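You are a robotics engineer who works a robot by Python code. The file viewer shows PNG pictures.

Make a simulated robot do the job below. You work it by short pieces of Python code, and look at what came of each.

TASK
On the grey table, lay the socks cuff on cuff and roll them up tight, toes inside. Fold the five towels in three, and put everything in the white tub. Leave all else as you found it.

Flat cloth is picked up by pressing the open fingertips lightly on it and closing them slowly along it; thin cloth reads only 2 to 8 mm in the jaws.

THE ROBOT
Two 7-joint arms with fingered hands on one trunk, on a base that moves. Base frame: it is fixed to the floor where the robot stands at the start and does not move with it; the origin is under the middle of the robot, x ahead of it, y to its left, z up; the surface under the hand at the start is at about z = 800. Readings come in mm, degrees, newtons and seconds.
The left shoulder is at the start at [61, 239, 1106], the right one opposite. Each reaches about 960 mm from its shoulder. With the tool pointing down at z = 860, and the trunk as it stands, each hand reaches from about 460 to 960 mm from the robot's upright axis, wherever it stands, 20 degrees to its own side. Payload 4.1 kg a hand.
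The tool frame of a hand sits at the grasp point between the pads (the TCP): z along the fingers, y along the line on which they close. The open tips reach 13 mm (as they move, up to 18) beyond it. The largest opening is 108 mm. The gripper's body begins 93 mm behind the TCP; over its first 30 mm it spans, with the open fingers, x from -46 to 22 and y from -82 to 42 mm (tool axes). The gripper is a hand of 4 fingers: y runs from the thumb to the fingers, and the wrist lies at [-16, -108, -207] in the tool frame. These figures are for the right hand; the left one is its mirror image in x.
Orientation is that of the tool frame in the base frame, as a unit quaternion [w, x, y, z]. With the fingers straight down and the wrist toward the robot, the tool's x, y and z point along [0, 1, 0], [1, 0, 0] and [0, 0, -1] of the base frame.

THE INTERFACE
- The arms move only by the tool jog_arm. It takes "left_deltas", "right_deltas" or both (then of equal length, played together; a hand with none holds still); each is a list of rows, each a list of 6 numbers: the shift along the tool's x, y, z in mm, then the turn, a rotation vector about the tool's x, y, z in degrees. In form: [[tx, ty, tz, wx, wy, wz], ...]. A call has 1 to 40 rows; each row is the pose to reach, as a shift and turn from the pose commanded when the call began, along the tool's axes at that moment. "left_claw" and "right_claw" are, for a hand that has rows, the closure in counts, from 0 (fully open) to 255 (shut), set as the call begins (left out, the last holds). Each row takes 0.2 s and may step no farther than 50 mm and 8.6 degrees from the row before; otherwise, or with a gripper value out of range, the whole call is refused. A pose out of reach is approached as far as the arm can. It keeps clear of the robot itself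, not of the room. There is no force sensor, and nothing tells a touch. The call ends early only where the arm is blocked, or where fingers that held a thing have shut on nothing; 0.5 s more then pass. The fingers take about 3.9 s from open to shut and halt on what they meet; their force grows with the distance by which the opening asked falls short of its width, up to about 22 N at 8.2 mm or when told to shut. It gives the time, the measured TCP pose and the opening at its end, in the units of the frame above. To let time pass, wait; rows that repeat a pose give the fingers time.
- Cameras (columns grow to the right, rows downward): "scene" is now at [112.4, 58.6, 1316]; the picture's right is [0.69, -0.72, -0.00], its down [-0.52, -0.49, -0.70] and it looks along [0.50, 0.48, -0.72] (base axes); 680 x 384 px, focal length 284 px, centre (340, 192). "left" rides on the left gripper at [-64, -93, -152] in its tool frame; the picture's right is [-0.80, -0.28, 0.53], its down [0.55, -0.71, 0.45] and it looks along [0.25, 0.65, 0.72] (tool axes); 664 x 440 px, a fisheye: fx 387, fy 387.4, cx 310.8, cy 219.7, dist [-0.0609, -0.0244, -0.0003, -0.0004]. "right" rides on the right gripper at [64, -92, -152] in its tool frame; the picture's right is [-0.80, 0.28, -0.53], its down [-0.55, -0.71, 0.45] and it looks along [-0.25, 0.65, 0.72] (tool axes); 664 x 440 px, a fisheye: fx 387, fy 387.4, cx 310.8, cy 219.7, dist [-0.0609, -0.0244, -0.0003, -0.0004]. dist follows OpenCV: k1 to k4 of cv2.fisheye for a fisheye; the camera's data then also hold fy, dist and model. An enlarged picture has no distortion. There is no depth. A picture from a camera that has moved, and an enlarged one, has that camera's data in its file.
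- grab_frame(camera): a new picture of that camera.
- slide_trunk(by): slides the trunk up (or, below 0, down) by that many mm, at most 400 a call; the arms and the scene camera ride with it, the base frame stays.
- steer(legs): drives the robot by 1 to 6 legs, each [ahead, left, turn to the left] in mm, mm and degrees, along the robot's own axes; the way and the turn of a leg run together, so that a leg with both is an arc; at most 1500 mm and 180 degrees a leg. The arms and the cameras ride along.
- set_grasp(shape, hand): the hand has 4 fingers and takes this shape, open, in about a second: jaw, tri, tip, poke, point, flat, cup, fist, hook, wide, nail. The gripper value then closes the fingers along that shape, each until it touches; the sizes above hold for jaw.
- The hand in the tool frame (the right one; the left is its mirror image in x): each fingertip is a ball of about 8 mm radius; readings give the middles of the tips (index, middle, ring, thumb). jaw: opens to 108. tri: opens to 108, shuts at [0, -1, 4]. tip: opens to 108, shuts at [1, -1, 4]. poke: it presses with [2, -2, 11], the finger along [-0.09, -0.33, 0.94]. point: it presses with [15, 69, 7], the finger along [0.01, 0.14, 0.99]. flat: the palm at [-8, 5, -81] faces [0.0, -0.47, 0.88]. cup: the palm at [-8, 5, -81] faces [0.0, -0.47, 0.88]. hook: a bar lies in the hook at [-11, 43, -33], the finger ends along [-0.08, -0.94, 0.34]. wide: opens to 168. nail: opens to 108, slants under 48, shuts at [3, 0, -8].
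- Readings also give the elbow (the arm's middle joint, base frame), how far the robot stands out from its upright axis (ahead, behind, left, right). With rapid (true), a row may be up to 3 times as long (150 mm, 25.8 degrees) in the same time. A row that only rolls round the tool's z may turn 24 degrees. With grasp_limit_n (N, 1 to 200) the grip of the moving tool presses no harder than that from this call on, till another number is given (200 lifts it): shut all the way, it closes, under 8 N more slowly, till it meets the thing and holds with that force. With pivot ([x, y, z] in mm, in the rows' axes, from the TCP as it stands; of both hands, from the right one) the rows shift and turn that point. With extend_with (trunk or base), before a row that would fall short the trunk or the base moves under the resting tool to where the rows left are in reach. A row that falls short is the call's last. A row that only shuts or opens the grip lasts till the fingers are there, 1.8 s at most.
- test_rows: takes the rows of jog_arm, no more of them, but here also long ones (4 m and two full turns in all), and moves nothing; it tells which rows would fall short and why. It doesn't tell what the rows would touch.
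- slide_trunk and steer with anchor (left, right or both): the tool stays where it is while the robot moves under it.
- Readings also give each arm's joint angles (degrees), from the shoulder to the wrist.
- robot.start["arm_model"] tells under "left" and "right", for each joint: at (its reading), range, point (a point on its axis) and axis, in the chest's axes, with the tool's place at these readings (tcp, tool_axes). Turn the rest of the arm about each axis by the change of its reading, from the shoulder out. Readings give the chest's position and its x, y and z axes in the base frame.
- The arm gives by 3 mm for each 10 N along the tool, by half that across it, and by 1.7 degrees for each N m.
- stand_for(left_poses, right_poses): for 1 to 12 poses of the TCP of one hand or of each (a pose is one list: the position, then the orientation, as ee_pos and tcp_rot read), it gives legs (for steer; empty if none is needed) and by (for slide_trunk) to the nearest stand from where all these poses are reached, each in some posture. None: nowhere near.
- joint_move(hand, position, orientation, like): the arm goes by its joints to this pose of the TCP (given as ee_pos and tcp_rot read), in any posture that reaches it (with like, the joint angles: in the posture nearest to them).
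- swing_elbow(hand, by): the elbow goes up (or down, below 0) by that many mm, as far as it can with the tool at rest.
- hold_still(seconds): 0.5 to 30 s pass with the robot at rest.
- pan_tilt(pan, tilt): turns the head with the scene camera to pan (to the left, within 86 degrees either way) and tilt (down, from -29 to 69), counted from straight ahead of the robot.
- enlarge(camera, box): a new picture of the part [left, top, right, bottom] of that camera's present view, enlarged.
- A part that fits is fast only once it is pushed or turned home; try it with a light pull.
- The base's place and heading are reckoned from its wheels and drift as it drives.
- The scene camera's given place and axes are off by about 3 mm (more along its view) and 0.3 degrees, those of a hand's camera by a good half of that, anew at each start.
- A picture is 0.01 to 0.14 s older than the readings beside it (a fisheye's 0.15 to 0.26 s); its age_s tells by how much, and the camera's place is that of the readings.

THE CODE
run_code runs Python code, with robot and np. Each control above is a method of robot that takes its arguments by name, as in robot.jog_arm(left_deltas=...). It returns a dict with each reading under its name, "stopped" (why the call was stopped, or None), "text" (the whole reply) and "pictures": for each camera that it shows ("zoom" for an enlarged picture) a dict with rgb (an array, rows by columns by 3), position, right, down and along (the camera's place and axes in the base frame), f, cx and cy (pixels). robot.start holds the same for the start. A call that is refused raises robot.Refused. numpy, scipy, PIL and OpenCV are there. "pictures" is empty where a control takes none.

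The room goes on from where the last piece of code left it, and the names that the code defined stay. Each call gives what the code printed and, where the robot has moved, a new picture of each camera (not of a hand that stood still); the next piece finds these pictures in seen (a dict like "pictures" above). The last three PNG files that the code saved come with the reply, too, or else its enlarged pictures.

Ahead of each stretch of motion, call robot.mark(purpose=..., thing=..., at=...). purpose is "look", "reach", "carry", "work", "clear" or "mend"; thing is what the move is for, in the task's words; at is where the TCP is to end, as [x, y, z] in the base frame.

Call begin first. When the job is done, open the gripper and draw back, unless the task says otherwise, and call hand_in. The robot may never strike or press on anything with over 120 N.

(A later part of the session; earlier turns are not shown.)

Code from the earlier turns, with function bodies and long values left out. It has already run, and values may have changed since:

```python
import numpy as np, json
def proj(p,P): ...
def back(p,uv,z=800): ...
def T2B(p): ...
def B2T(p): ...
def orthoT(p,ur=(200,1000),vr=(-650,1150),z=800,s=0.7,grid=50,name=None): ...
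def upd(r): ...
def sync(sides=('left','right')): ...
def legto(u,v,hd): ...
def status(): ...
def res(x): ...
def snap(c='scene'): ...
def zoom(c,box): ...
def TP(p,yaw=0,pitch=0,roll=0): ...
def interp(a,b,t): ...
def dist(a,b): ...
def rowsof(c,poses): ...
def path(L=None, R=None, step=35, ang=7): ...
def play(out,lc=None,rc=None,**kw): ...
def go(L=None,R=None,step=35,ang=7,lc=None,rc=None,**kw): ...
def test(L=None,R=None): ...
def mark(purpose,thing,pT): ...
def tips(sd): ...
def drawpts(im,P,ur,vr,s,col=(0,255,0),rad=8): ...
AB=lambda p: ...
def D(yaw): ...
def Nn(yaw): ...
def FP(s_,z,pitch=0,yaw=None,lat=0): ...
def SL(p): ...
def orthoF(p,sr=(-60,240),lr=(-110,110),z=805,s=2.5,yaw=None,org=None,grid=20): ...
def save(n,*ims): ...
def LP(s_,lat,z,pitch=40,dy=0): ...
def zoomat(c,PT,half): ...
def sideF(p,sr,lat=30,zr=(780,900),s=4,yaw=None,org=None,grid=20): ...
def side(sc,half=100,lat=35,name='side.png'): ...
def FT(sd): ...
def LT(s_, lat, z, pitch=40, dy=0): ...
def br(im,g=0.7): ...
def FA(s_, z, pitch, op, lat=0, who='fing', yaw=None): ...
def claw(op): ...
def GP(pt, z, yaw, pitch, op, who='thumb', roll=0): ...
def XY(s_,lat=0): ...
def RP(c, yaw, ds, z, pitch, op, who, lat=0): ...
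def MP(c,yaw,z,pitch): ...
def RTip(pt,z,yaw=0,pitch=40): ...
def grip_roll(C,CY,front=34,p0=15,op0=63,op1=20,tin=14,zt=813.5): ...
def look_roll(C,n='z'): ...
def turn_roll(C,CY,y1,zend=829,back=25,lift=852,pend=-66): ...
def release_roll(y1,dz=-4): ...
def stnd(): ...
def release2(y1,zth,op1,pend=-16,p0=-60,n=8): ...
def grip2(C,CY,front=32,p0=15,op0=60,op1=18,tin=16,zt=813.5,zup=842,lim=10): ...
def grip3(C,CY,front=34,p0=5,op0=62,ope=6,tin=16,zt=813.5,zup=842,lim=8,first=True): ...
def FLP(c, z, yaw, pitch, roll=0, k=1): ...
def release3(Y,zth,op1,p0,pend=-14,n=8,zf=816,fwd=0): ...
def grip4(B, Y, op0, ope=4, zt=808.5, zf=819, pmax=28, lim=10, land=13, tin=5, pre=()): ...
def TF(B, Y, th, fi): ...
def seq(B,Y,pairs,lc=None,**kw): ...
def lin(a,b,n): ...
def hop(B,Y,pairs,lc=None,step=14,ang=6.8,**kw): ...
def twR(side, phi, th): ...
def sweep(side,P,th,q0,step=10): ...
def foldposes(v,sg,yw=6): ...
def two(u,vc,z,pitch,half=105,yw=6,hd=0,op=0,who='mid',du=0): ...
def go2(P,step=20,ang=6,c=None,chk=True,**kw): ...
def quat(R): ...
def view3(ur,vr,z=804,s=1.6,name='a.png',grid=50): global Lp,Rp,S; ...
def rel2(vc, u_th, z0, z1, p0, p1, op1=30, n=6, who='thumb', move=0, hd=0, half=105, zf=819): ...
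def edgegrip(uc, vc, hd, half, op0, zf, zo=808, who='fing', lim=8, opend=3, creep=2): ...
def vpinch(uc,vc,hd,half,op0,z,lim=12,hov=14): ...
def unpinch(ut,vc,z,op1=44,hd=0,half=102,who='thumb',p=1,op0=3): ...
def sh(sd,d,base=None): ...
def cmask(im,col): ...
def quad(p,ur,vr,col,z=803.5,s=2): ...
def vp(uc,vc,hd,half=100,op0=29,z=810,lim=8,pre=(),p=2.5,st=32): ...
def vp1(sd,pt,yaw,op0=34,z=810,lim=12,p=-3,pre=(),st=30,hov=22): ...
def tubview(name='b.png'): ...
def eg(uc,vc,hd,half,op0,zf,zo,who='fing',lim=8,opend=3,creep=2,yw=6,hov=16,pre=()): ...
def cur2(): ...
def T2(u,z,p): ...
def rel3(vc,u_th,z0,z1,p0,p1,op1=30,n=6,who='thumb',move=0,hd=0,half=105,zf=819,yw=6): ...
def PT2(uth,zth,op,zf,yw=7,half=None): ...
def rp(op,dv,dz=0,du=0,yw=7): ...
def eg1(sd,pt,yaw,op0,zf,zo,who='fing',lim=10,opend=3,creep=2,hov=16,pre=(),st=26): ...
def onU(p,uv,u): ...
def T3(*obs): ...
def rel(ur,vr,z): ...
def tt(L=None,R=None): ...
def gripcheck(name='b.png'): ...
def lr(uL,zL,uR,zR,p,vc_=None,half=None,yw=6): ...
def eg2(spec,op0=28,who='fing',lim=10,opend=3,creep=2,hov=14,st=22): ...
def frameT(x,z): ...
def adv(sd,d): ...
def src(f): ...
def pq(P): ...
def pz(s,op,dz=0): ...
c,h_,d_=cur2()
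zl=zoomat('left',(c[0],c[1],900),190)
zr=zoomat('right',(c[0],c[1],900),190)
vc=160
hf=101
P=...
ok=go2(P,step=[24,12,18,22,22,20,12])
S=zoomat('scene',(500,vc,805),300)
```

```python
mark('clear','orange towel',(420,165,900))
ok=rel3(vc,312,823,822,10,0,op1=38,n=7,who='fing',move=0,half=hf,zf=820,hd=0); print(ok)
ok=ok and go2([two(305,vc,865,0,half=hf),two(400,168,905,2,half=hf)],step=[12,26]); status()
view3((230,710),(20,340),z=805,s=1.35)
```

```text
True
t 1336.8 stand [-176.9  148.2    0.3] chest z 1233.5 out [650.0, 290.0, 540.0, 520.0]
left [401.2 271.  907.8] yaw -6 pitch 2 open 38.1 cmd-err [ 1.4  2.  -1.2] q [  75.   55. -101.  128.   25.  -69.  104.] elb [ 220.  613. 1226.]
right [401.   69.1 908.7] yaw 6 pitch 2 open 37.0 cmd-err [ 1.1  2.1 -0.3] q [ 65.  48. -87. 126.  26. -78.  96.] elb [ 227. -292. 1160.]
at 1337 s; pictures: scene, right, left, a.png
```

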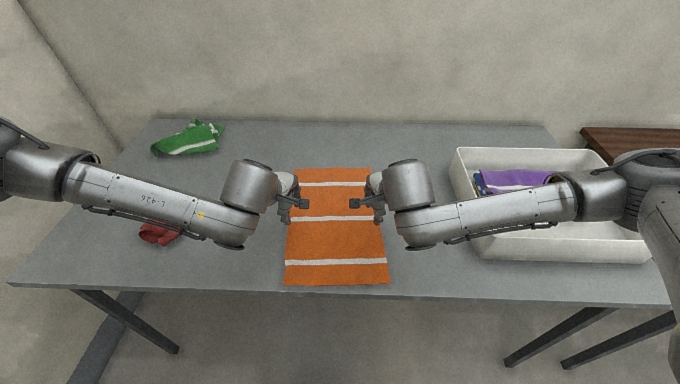

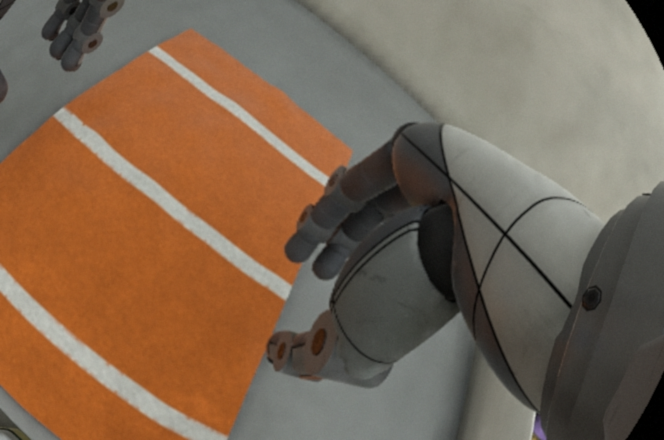

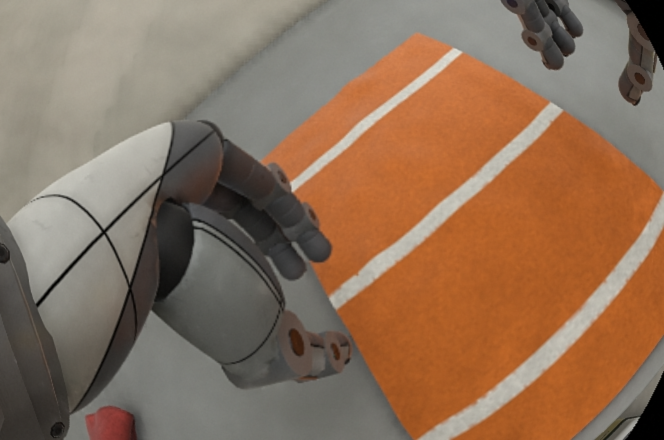

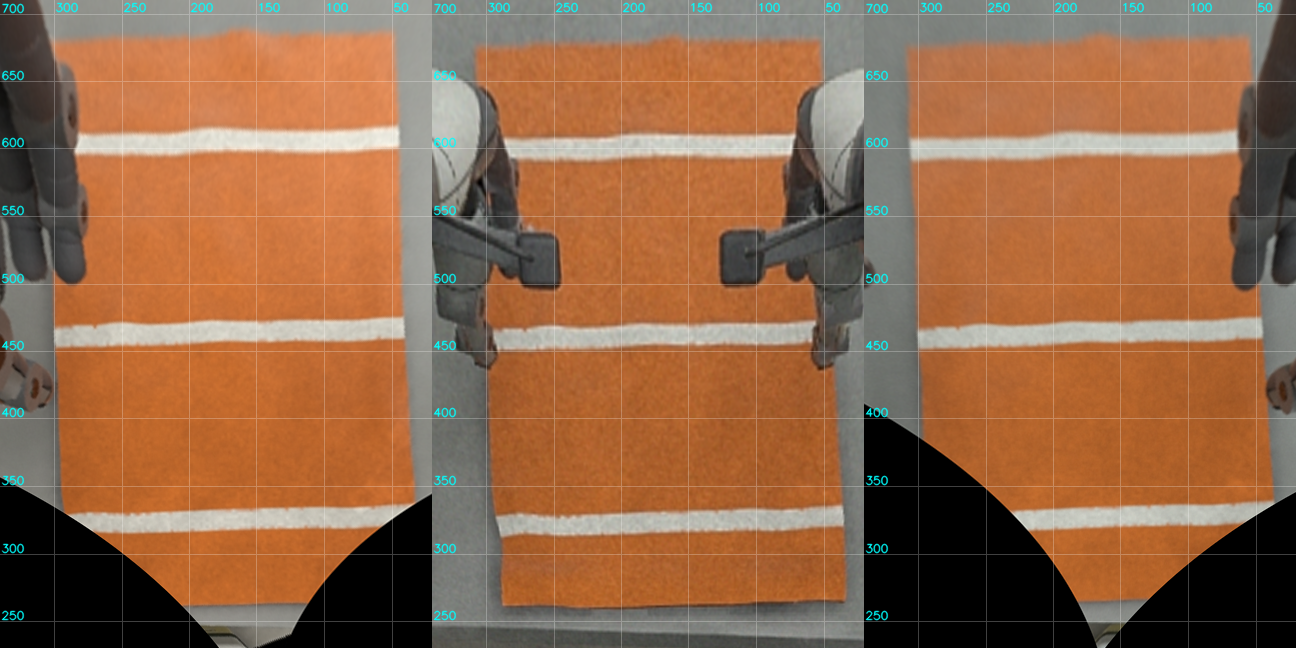

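```python
vc=175; hd=1.3; hf=101
mark('reach','orange towel',(543,vc,810))
ok=vp(543,vc,hd,half=hf,op0=38,z=809.5,lim=11,p=2,st=24); print(ok); status(); gripcheck('a.png')
Lp=snap('left'); Rp=snap('right'); save('b.png',Lp['rgb'],Rp['rgb'])
```

```text
down 38.7 38.7 [812.3 812.  811.7] [812.  812.7 812.1]
shut 0.0 0.0 [811.7 812.6 813.1] [812.5 810.6 812.5]
True
t 1343.8 stand [-176.9  148.2    0.3] chest z 1232.9 out [770.0, 290.0, 490.0, 450.0]
left [542.1 277.6 816.7] yaw -5 pitch 2 open 0.0 cmd-err [1.6 1.6 3.2] q [  70.   43. -100.   93.   28.  -49.   96.] elb [ 247.  554. 1168.]
right [545.2  76.1 816.9] yaw 7 pitch 2 open 0.0 cmd-err [0.  2.1 3.4] q [ 64.  36. -88.  90.  28. -56.  85.] elb [ 248. -226. 1119.]
left thumb-index 20.0 thumb-middle 19.1
right thumb-index 21.1 thumb-middle 18.1
at 1344 s; pictures: scene, right, left, a.png, b.png
```

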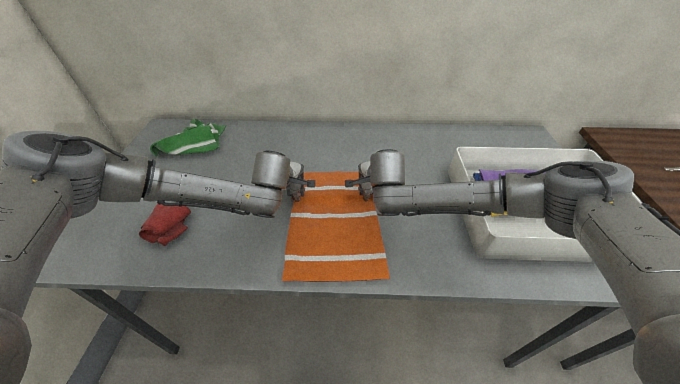

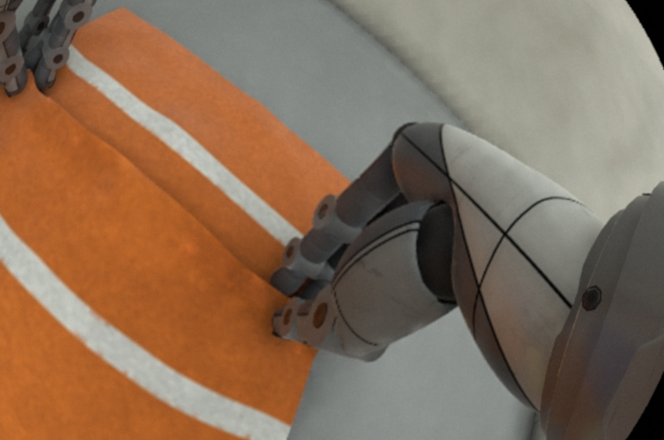

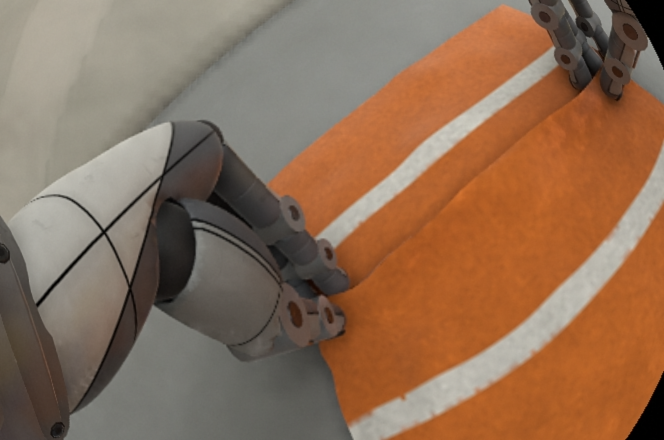

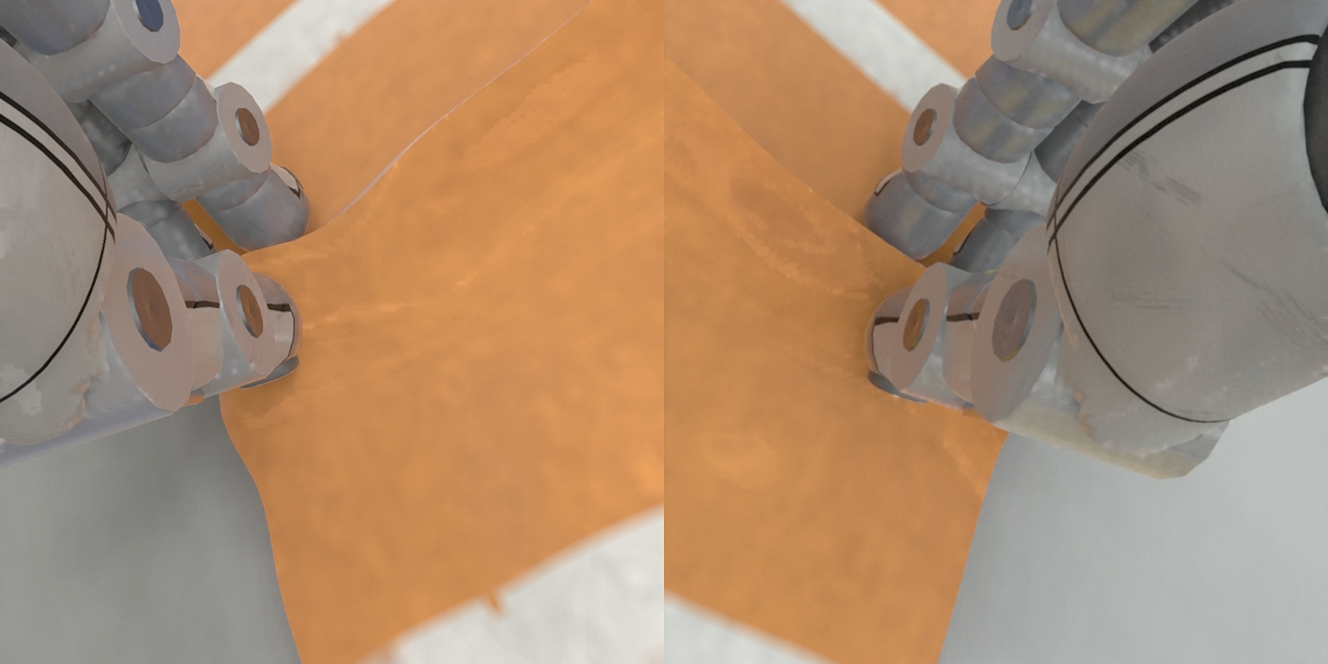

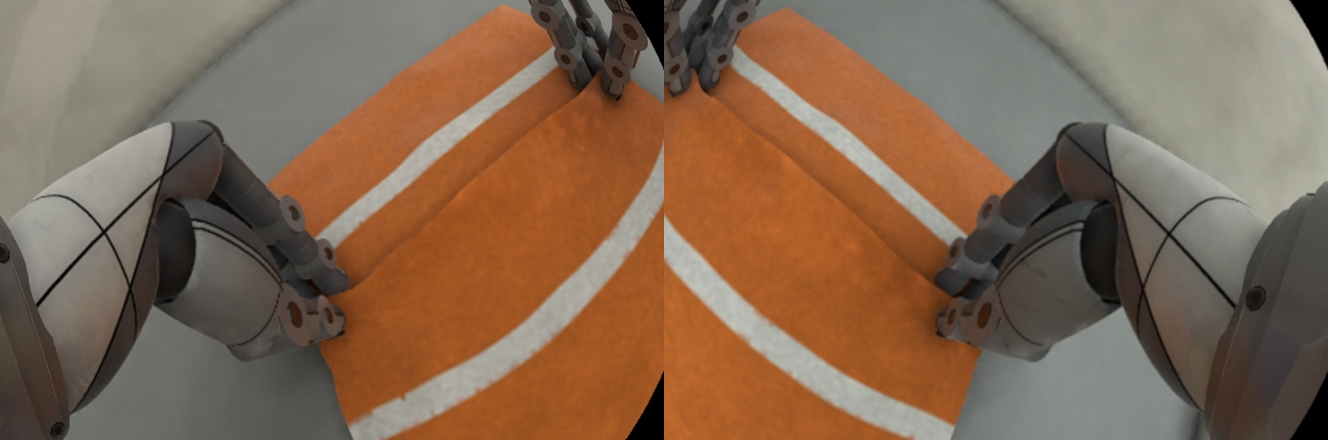

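```python
mark('work','orange towel',(520,vc,1215))
ok=go2([two(540,vc,850,2,half=hf,hd=hd),two(520,vc,1000,0,half=hf,hd=hd),two(520,vc-10,1215,-4,half=hf,hd=0)],step=[9,20,22]); print(ok); status(); gripcheck('a.png')
```

```text
True
t 1348.9 stand [-176.9  148.2    0.3] chest z 1233.3 out [750.0, 290.0, 490.0, 460.0]
left [ 520.8  266.9 1218.5] yaw -6 pitch -4 open 0.0 cmd-err [ 0.6  0.9 -0.5] q [109.  57. -88. 104.  84. -69.  67.] elb [ 209.  562. 1424.]
right [ 519.9   65.8 1218.5] yaw 6 pitch -4 open 0.0 cmd-err [-0.4  1.7 -0.5] q [ 98.  51. -71. 102.  77. -82.  68.] elb [ 245. -247. 1367.]
left thumb-index 15.9 thumb-middle 11.5
right thumb-index 20.1 thumb-middle 19.8
at 1349 s; pictures: scene, right, left, a.png
```

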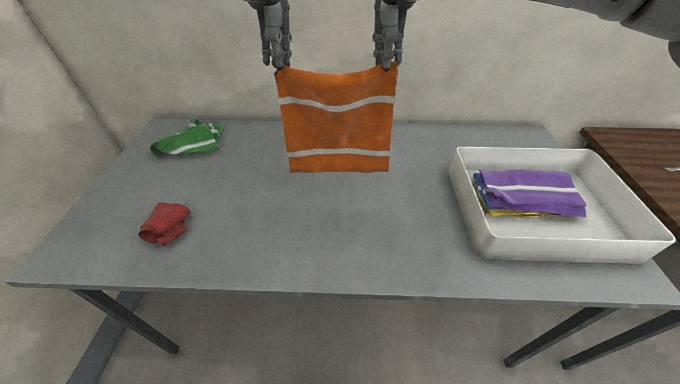

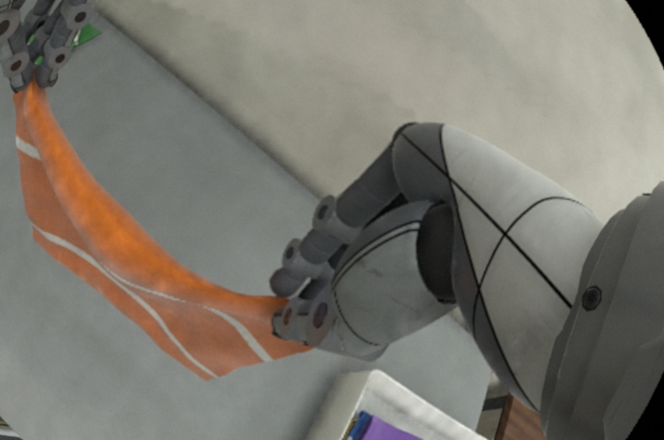

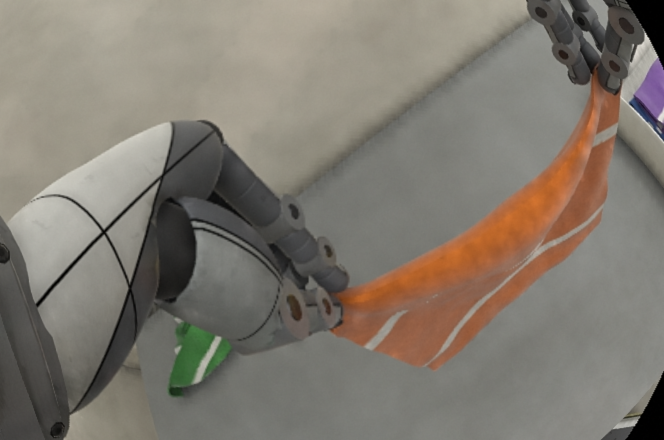

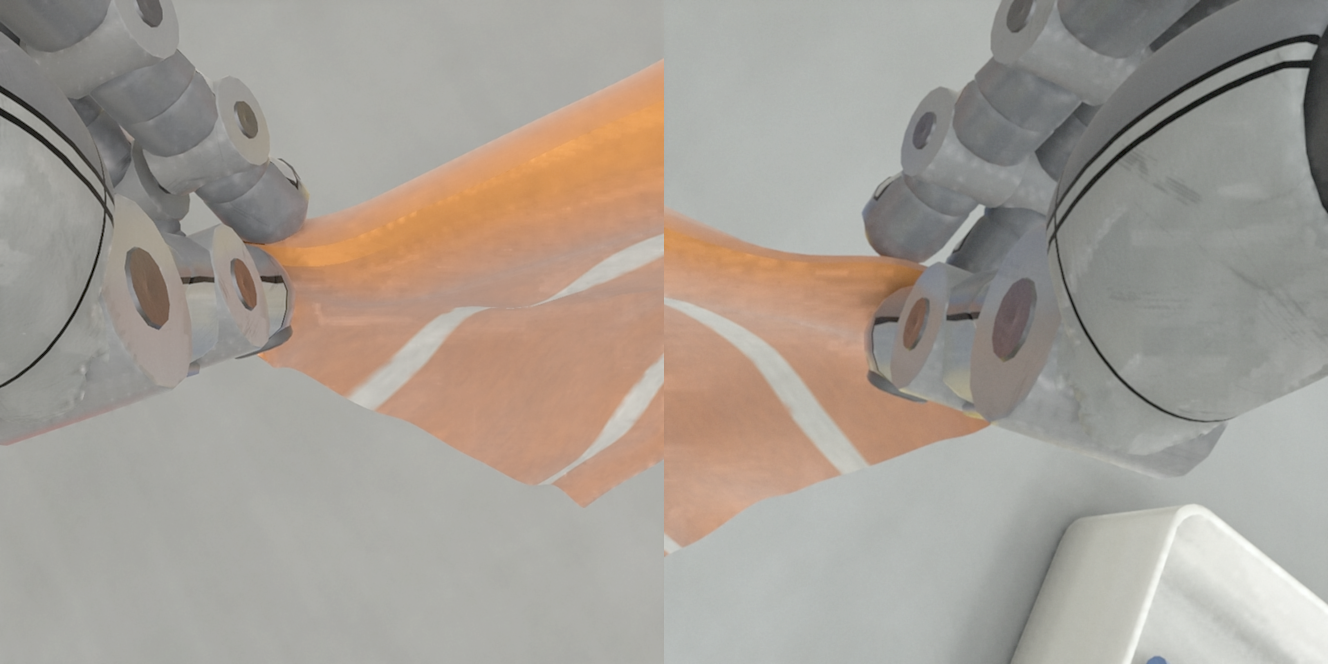

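```python
S=zoomat('scene',(520,-380,860),330); save('a.png',orthoT(S,(300,720),(-680,-140),z=852,s=1.5),orthoT(S,(300,720),(-680,-140),z=900,s=1.5))
```

```text
at 1351 s; pictures: a.png
```

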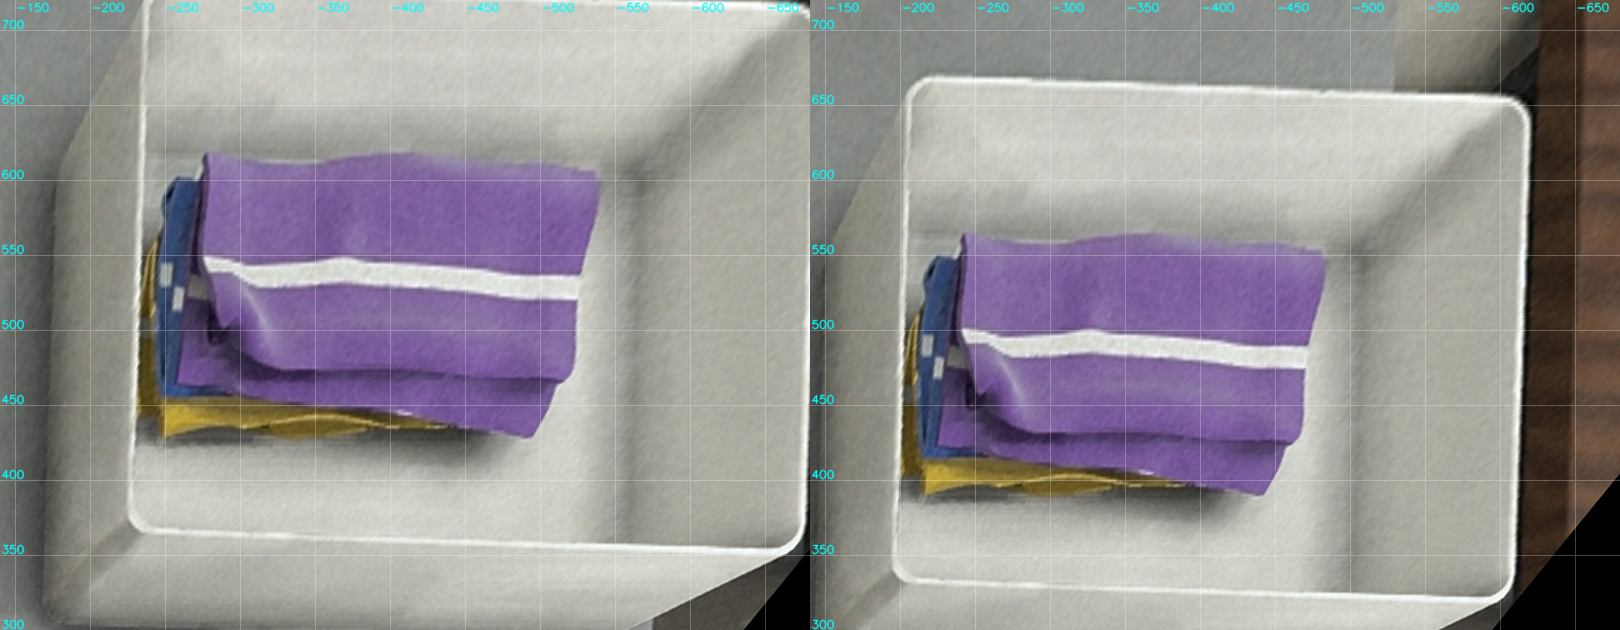

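```python
mark('carry','orange towel',(518,-385,1218))
upd(robot.steer(legs=[legto(-180,-398,0)])); sync(); status(); c,h_,d_=cur2(); print(c,h_,d_)
S=zoomat('scene',(c[0],c[1],950),260); zl=zoomat('left',(c[0],c[1],930),190); zr=zoomat('right',(c[0],c[1],930),190)
save('a.png',br(S['rgb'],0.8)); save('b.png',br(zl['rgb'],0.7),br(zr['rgb'],0.7)); gripcheck('c.png')
```

```text
t 1354.6 stand [-181.9 -397.    -0.4] chest z 1233.3 out [750.0, 290.0, 490.0, 460.0]
left [ 516.7 -287.4 1217.9] yaw -7 pitch -4 open 0.0 cmd-err [0. 0. 0.] q [109.  57. -88. 104.  84. -69.  67.] elb [ 208.   11. 1424.]
right [ 513.7 -488.6 1218.8] yaw 6 pitch -4 open 0.0 cmd-err [0. 0. 0.] q [ 98.  51. -71. 102.  77. -82.  68.] elb [ 235. -799. 1367.]
[ 514.9 -388.  1214.4] 100.67355221851086 -0.849987563914232
left thumb-index 15.9 thumb-middle 11.5
right thumb-index 20.1 thumb-middle 19.8
at 1357 s; pictures: scene, right, left, a.png, b.png, c.png
```

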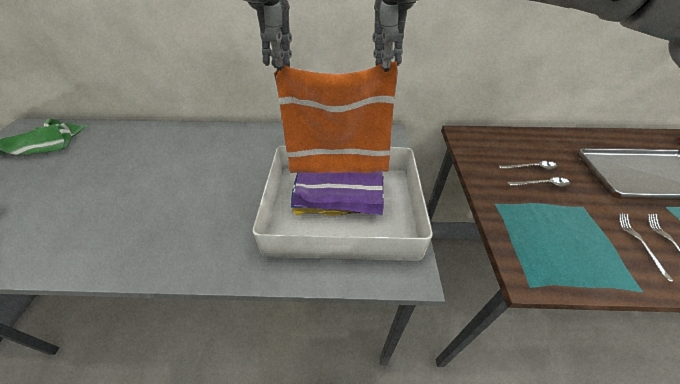

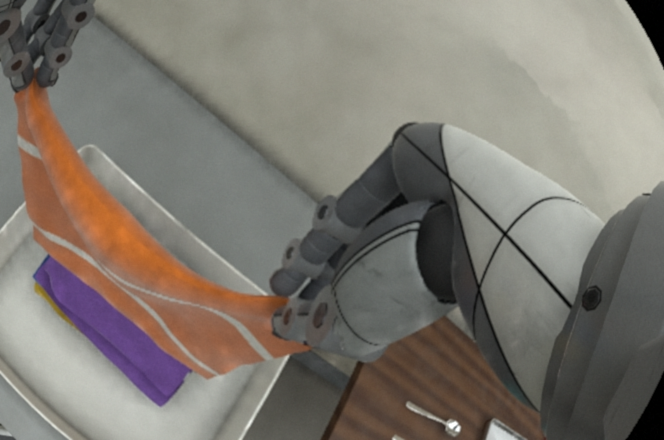

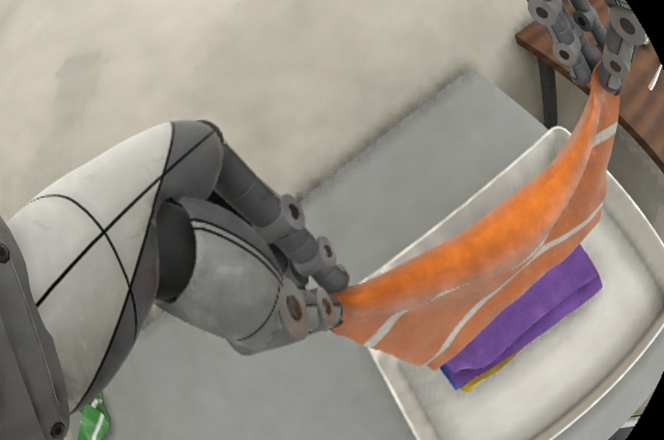

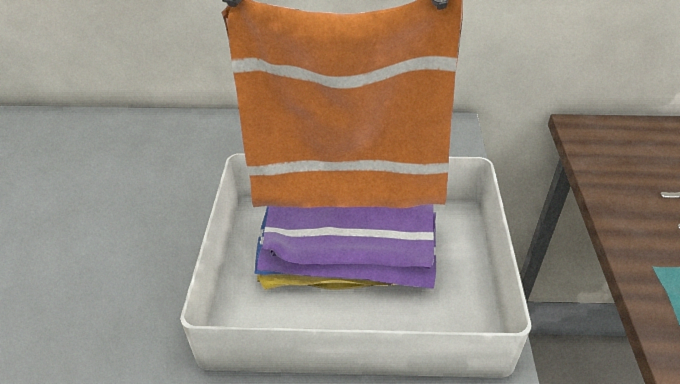

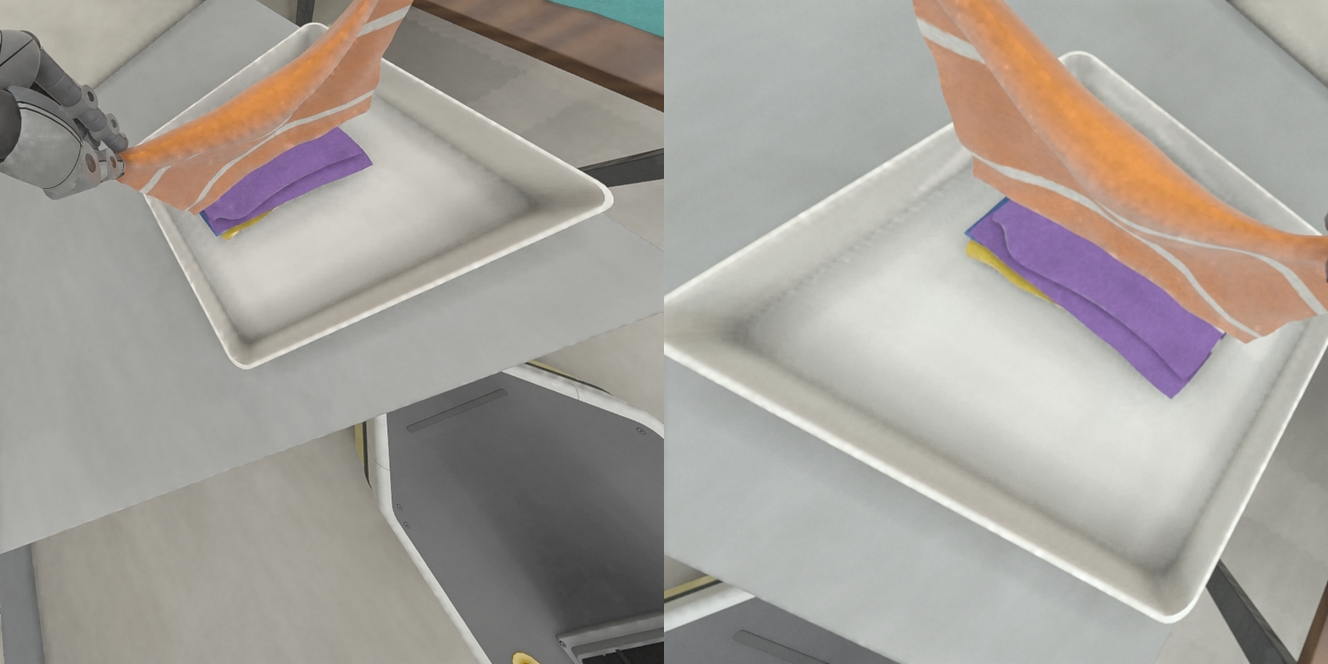

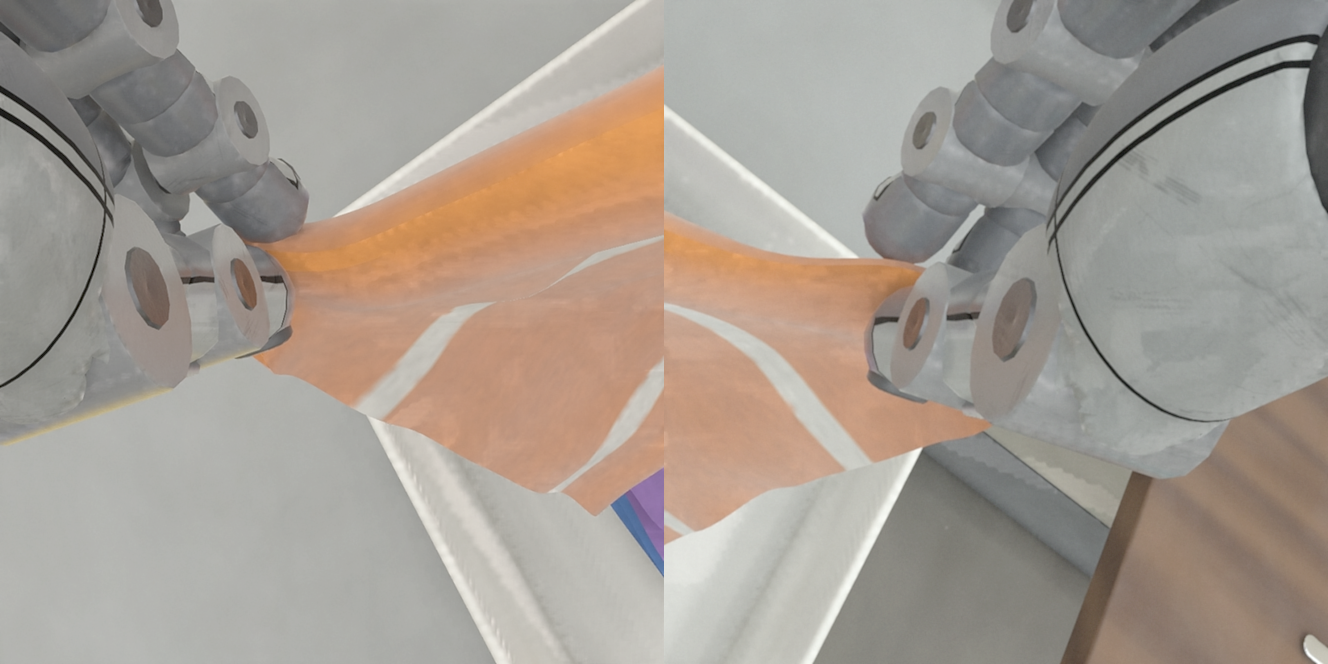

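```python
print('edge L',T3((S,(252,206)),(zl,(197,213)),(zr,(973-664,174))))
print('edge R',T3((S,(446,204)),(zl,(370,109)),(zr,(1246-664,343))))
print('purple bottom R',T3((S,(435,287)),(zl,(372,164)),(zr,(1172-664,398))))
print('blue L',T3((S,(255,273)),(zl,(217,236)),(zr,(964-664,234))))
for uv in [(262,240),(290,262),(350,264),(432,266)]: print('hair',B2T(back(S,uv,853)))
for uv in [(350,207)]: print('edge mid',B2T(back(S,uv,936)))
```

```text
edge L (array([ 500.7, -270.2,  942.7]), array([1.6, 4.5, 3.7]))
edge R (array([ 496.5, -529.1,  947.7]), array([2.4, 7.8, 8.3]))
purple bottom R (array([ 445.3, -517.9,  834.4]), array([1. , 1.2, 1. ]))
blue L (array([ 472.9, -263.7,  835.9]), array([1.1, 0.7, 0.5]))
hair [ 522.6 -269.6  853. ]
hair [ 478.5 -314.   853. ]
hair [ 473.7 -399.4  853. ]
hair [ 468.6 -515.3  853. ]
edge mid [ 502.6 -400.1  936. ]
at 1357 s; pictures: none, as the robot has not moved
```

```python
vc=-383; hf=100.7; hd=-1.8
mark('carry','orange towel',(636,vc,990))
P=[two(u,vc,z,p,half=hf,hd=hd) for u,z,p in [(503,1130,-6),(545,1103,-6),(594,1048,-2),(636,990,8)]]
ok=go2(P,step=[12,14,18,16],ang=5); print(ok); status()
S=zoomat('scene',(560,-380,860),230); save('a.png',S['rgb'])
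save('c.png',orthoT(S,(420,700),(-560,-200),z=855,s=2))
```

```text
True
t 1361.5 stand [-181.9 -396.9   -0.4] chest z 1232.7 out [860.0, 290.0, 470.0, 440.0]
left [ 638.1 -281.9  993.6] yaw -8 pitch 8 open 0.0 cmd-err [-0.5  0.4 -0.4] q [ 85.  45. -95.  87.  47. -46.  78.] elb [ 263.  -12. 1264.]
right [ 631.8 -483.8  993.6] yaw 4 pitch 8 open 0.0 cmd-err [-0.5 -0.1 -0.4] q [ 78.  39. -82.  86.  42. -58.  75.] elb [ 266. -765. 1217.]
at 1362 s; pictures: scene, right, left, a.png, c.png
```

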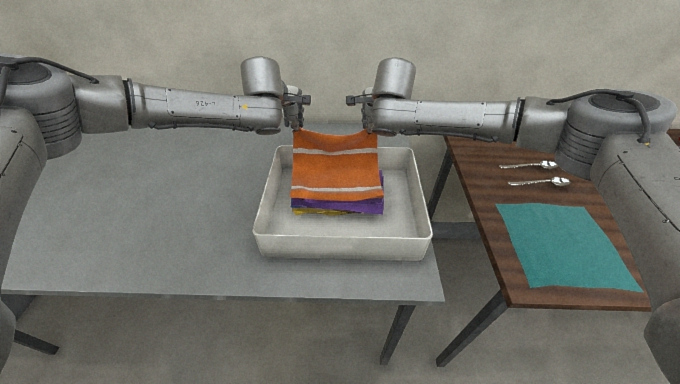

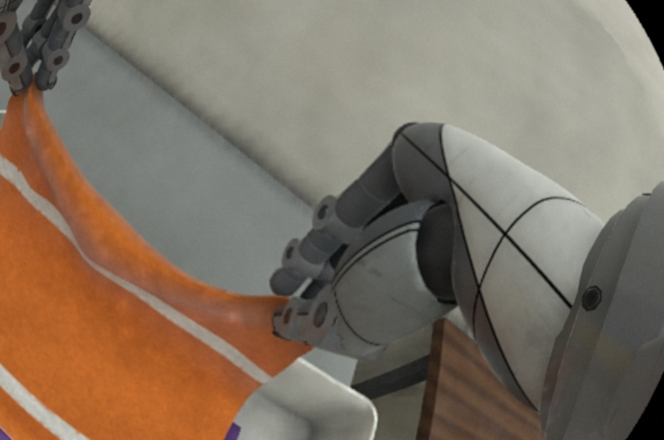

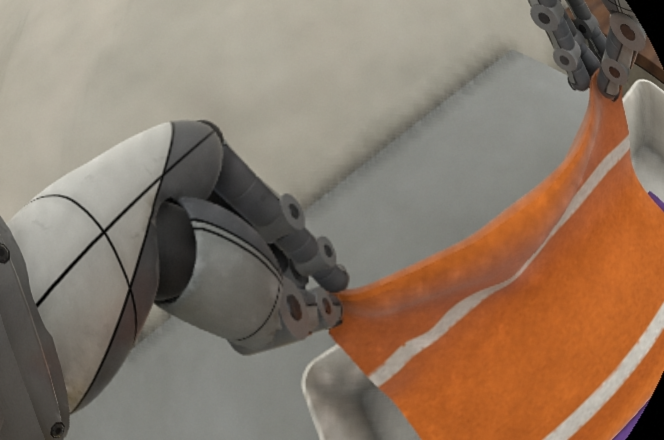

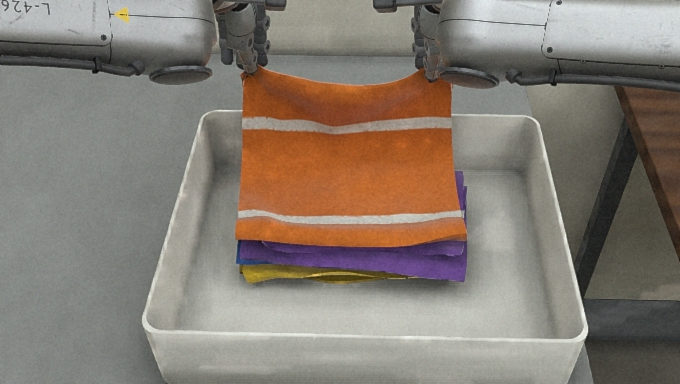

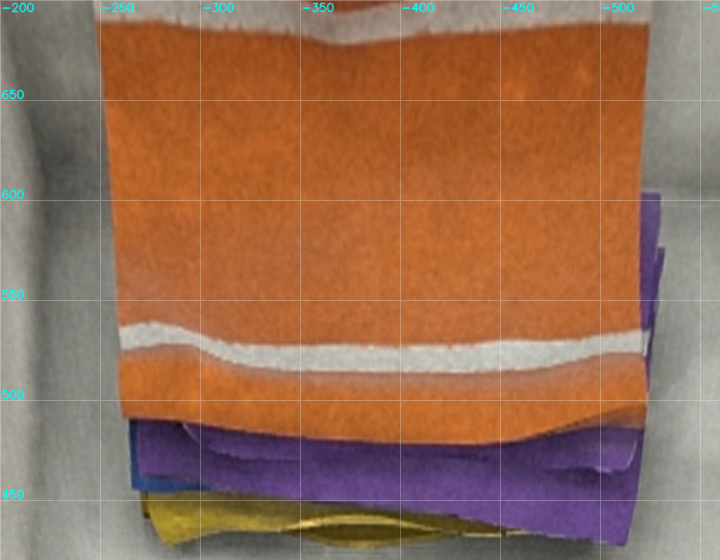

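```python
S=zoomat('scene',(500,-390,860),150); S1=zoomat('scene',(490,-290,858),55); S2=zoomat('scene',(490,-490,858),55)
save('a.png',br(S['rgb'],0.7)); save('b.png',br(S1['rgb'],0.65),br(S2['rgb'],0.65))
zl=zoom('left',[480,260,664,440]); zr=zoom('right',[0,260,260,440]); save('c.png',br(zl['rgb'],0.7),br(zr['rgb'],0.7))
```

```text
at 1362 s; pictures: a.png, b.png, c.png
```

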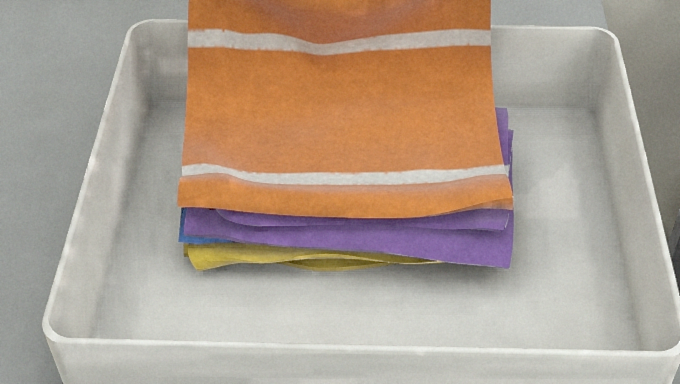

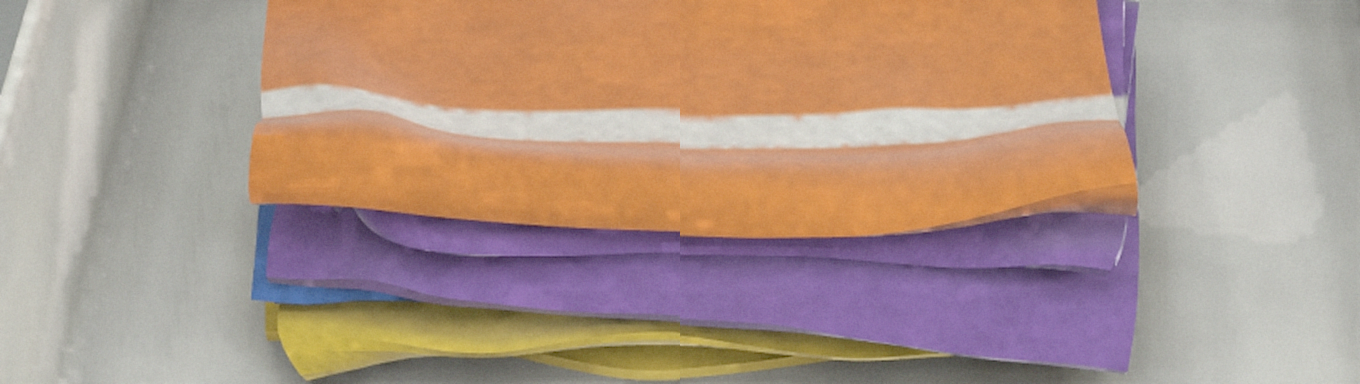

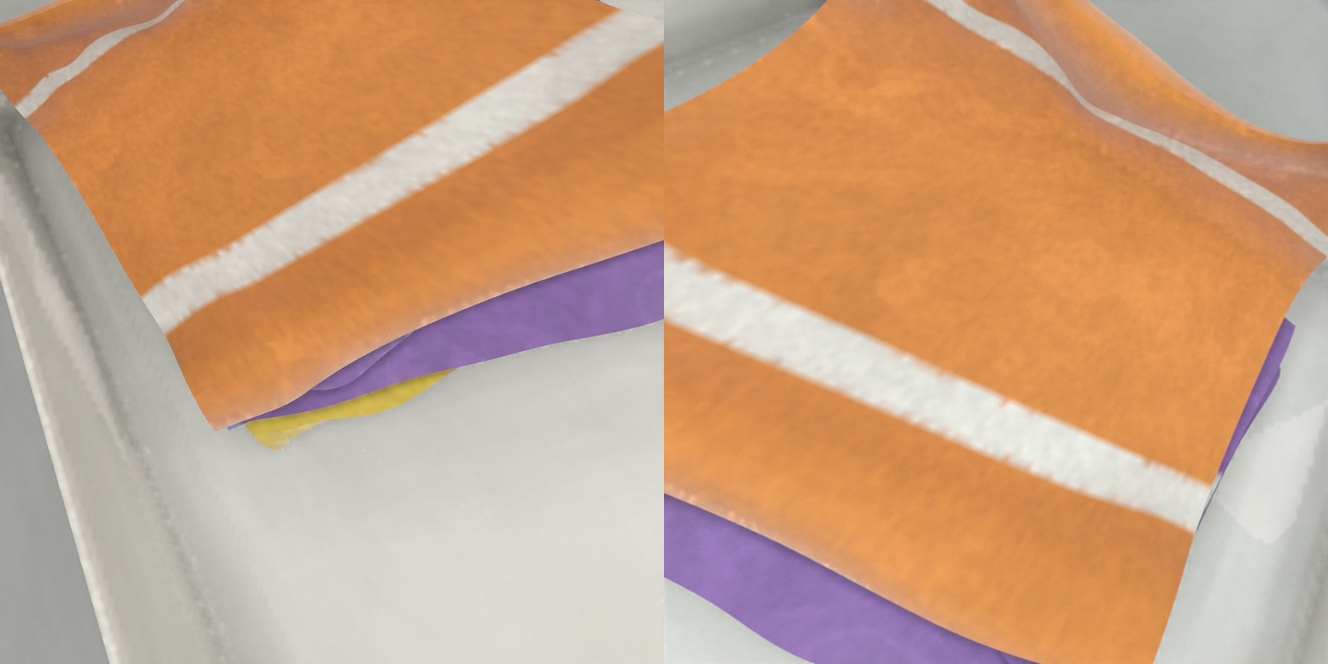

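```python
a=T3((S1,(261,118)),(zl,(168,335))); b=T3((S1,(250,203)),(zl,(215,430))); print(a,b,np.linalg.norm(a[0]-b[0]))
a2=T3((S1,(260,92)),(zl,(143,297))); print(a2)
a=T3((S2,(1121-680,121)),(zr,(1194-664,532))); print(a)
Rp=snap('right'); Lp=snap('left')
for P_ in [(470,-520,865),(480,-520,850)]: print(proj(Rp,T2B(P_)[None]),proj(Lp,T2B(P_)[None]))
for z in (850,860,870): print(z,B2T(back(S2,(1137-680,184),z)),B2T(back(S2,(1137-680,214),z)))
# silhouette of the near border from scene and left camera
for uv in [(420,328),(520,290),(640,248)]:
    for z in (855,865,875): print(uv,z,B2T(back(zl,uv,z)).round(0),end=' ')
    print()
for uv in [(400,208),(500,220),(660,232)]:
    for z in (855,865,875): print(uv,z,B2T(back(S1,uv,z)).round(0),end=' ')
    print()
```

```text
(array([ 507.8, -266.5,  872. ]), array([1.3, 1.3])) (array([ 479.3, -264.6,  867.8]), array([0.1, 0.1])) 28.870400066504104
(array([ 522.6, -263.8,  867.7]), array([1.1, 1.1]))
(array([ 514.5, -519.9,  863.9]), array([0.1, 0.1]))
[[176.  553.6]] [[-10000. -10000.]]
[[174.1 540.9]] [[706.9 286.8]]
850 [ 502.  -524.8  850. ] [ 490.  -523.5  850. ]
860 [ 492.7 -522.7  860. ] [ 480.9 -521.4  860. ]
870 [ 483.4 -520.6  870. ] [ 471.8 -519.2  870. ]
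(420, 328) 855 [ 478. -360.  855.] (420, 328) 865 [ 479. -359.  865.] (420, 328) 875 [ 481. -358.  875.] 
(520, 290) 855 [ 476. -398.  855.] (520, 290) 865 [ 477. -396.  865.] (520, 290) 875 [ 479. -393.  875.] 
(640, 248) 855 [ 473. -438.  855.] (640, 248) 865 [ 475. -434.  865.] (640, 248) 875 [ 476. -430.  875.] 
(400, 208) 855 [ 489. -305.  855.] (400, 208) 865 [ 479. -306.  865.] (400, 208) 875 [ 470. -308.  875.] 
(500, 220) 855 [ 484. -333.  855.] (500, 220) 865 [ 475. -334.  865.] (500, 220) 875 [ 466. -335.  875.] 
(660, 232) 855 [ 479. -378.  855.] (660, 232) 865 [ 470. -379.  865.] (660, 232) 875 [ 461. -379.  875.]
at 1362 s; pictures: none, as the robot has not moved
```

```python
mark('mend','orange towel',(612,vc,1060))
ok=go2([two(612,vc,1060,0,half=hf,hd=hd)],step=12); status()
S=zoomat('scene',(500,-390,860),150); save('a.png',br(S['rgb'],0.7)); save('c.png',orthoT(S,(420,620),(-560,-200),z=858,s=2))
```

```text
t 1364.3 stand [-181.9 -396.9   -0.4] chest z 1233.2 out [840.0, 290.0, 470.0, 440.0]
left [ 614.6 -282.3 1063.6] yaw -8 pitch -0 open 0.0 cmd-err [-0.6  0.  -0.4] q [ 94.  48. -95.  90.  68. -53.  67.] elb [ 257.  -18. 1329.]
right [ 609.  -483.1 1064. ] yaw 4 pitch 0 open 0.0 cmd-err [ 0.2  0.6 -0. ] q [ 86.  42. -80.  88.  60. -66.  68.] elb [ 268. -763. 1274.]
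at 1365 s; pictures: scene, right, left, a.png, c.png
```

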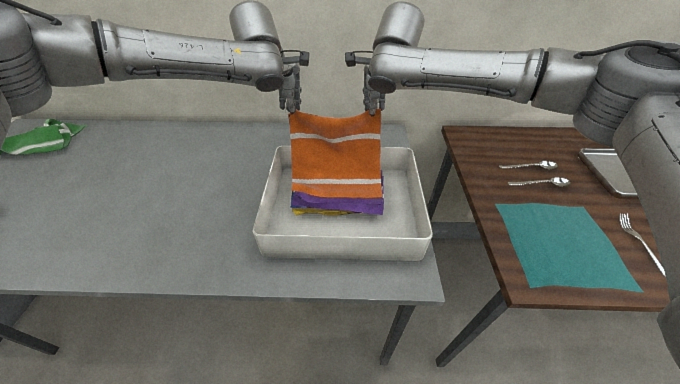

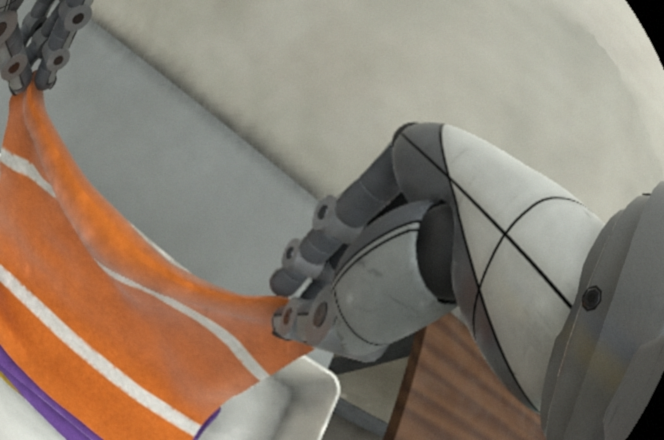

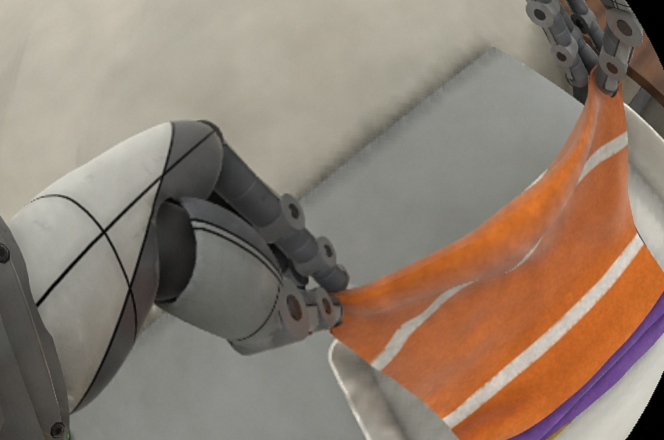

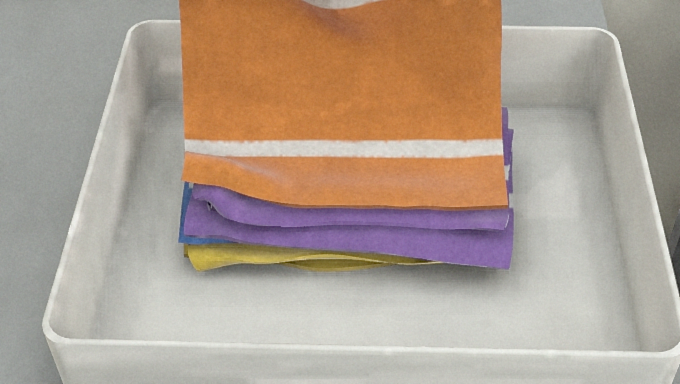

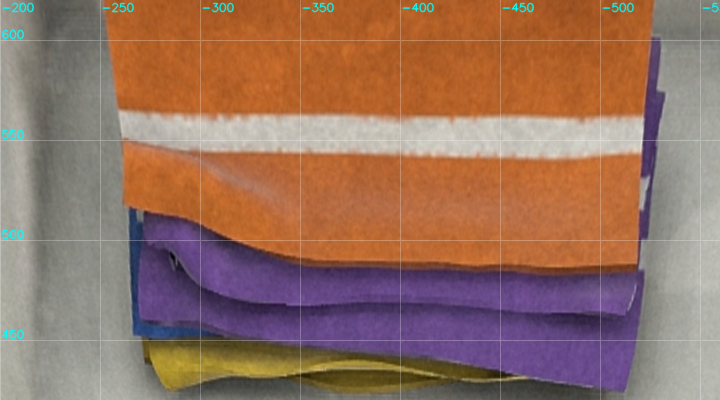

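```python
S1=zoomat('scene',(500,-300,865),45); zl=zoom('left',[400,320,600,440]); zr=zoom('right',[0,240,160,440])
save('a.png',br(S1['rgb'],0.65)); save('b.png',br(zl['rgb'],0.7),br(zr['rgb'],0.7))
```

```text
at 1366 s; pictures: a.png, b.png
```

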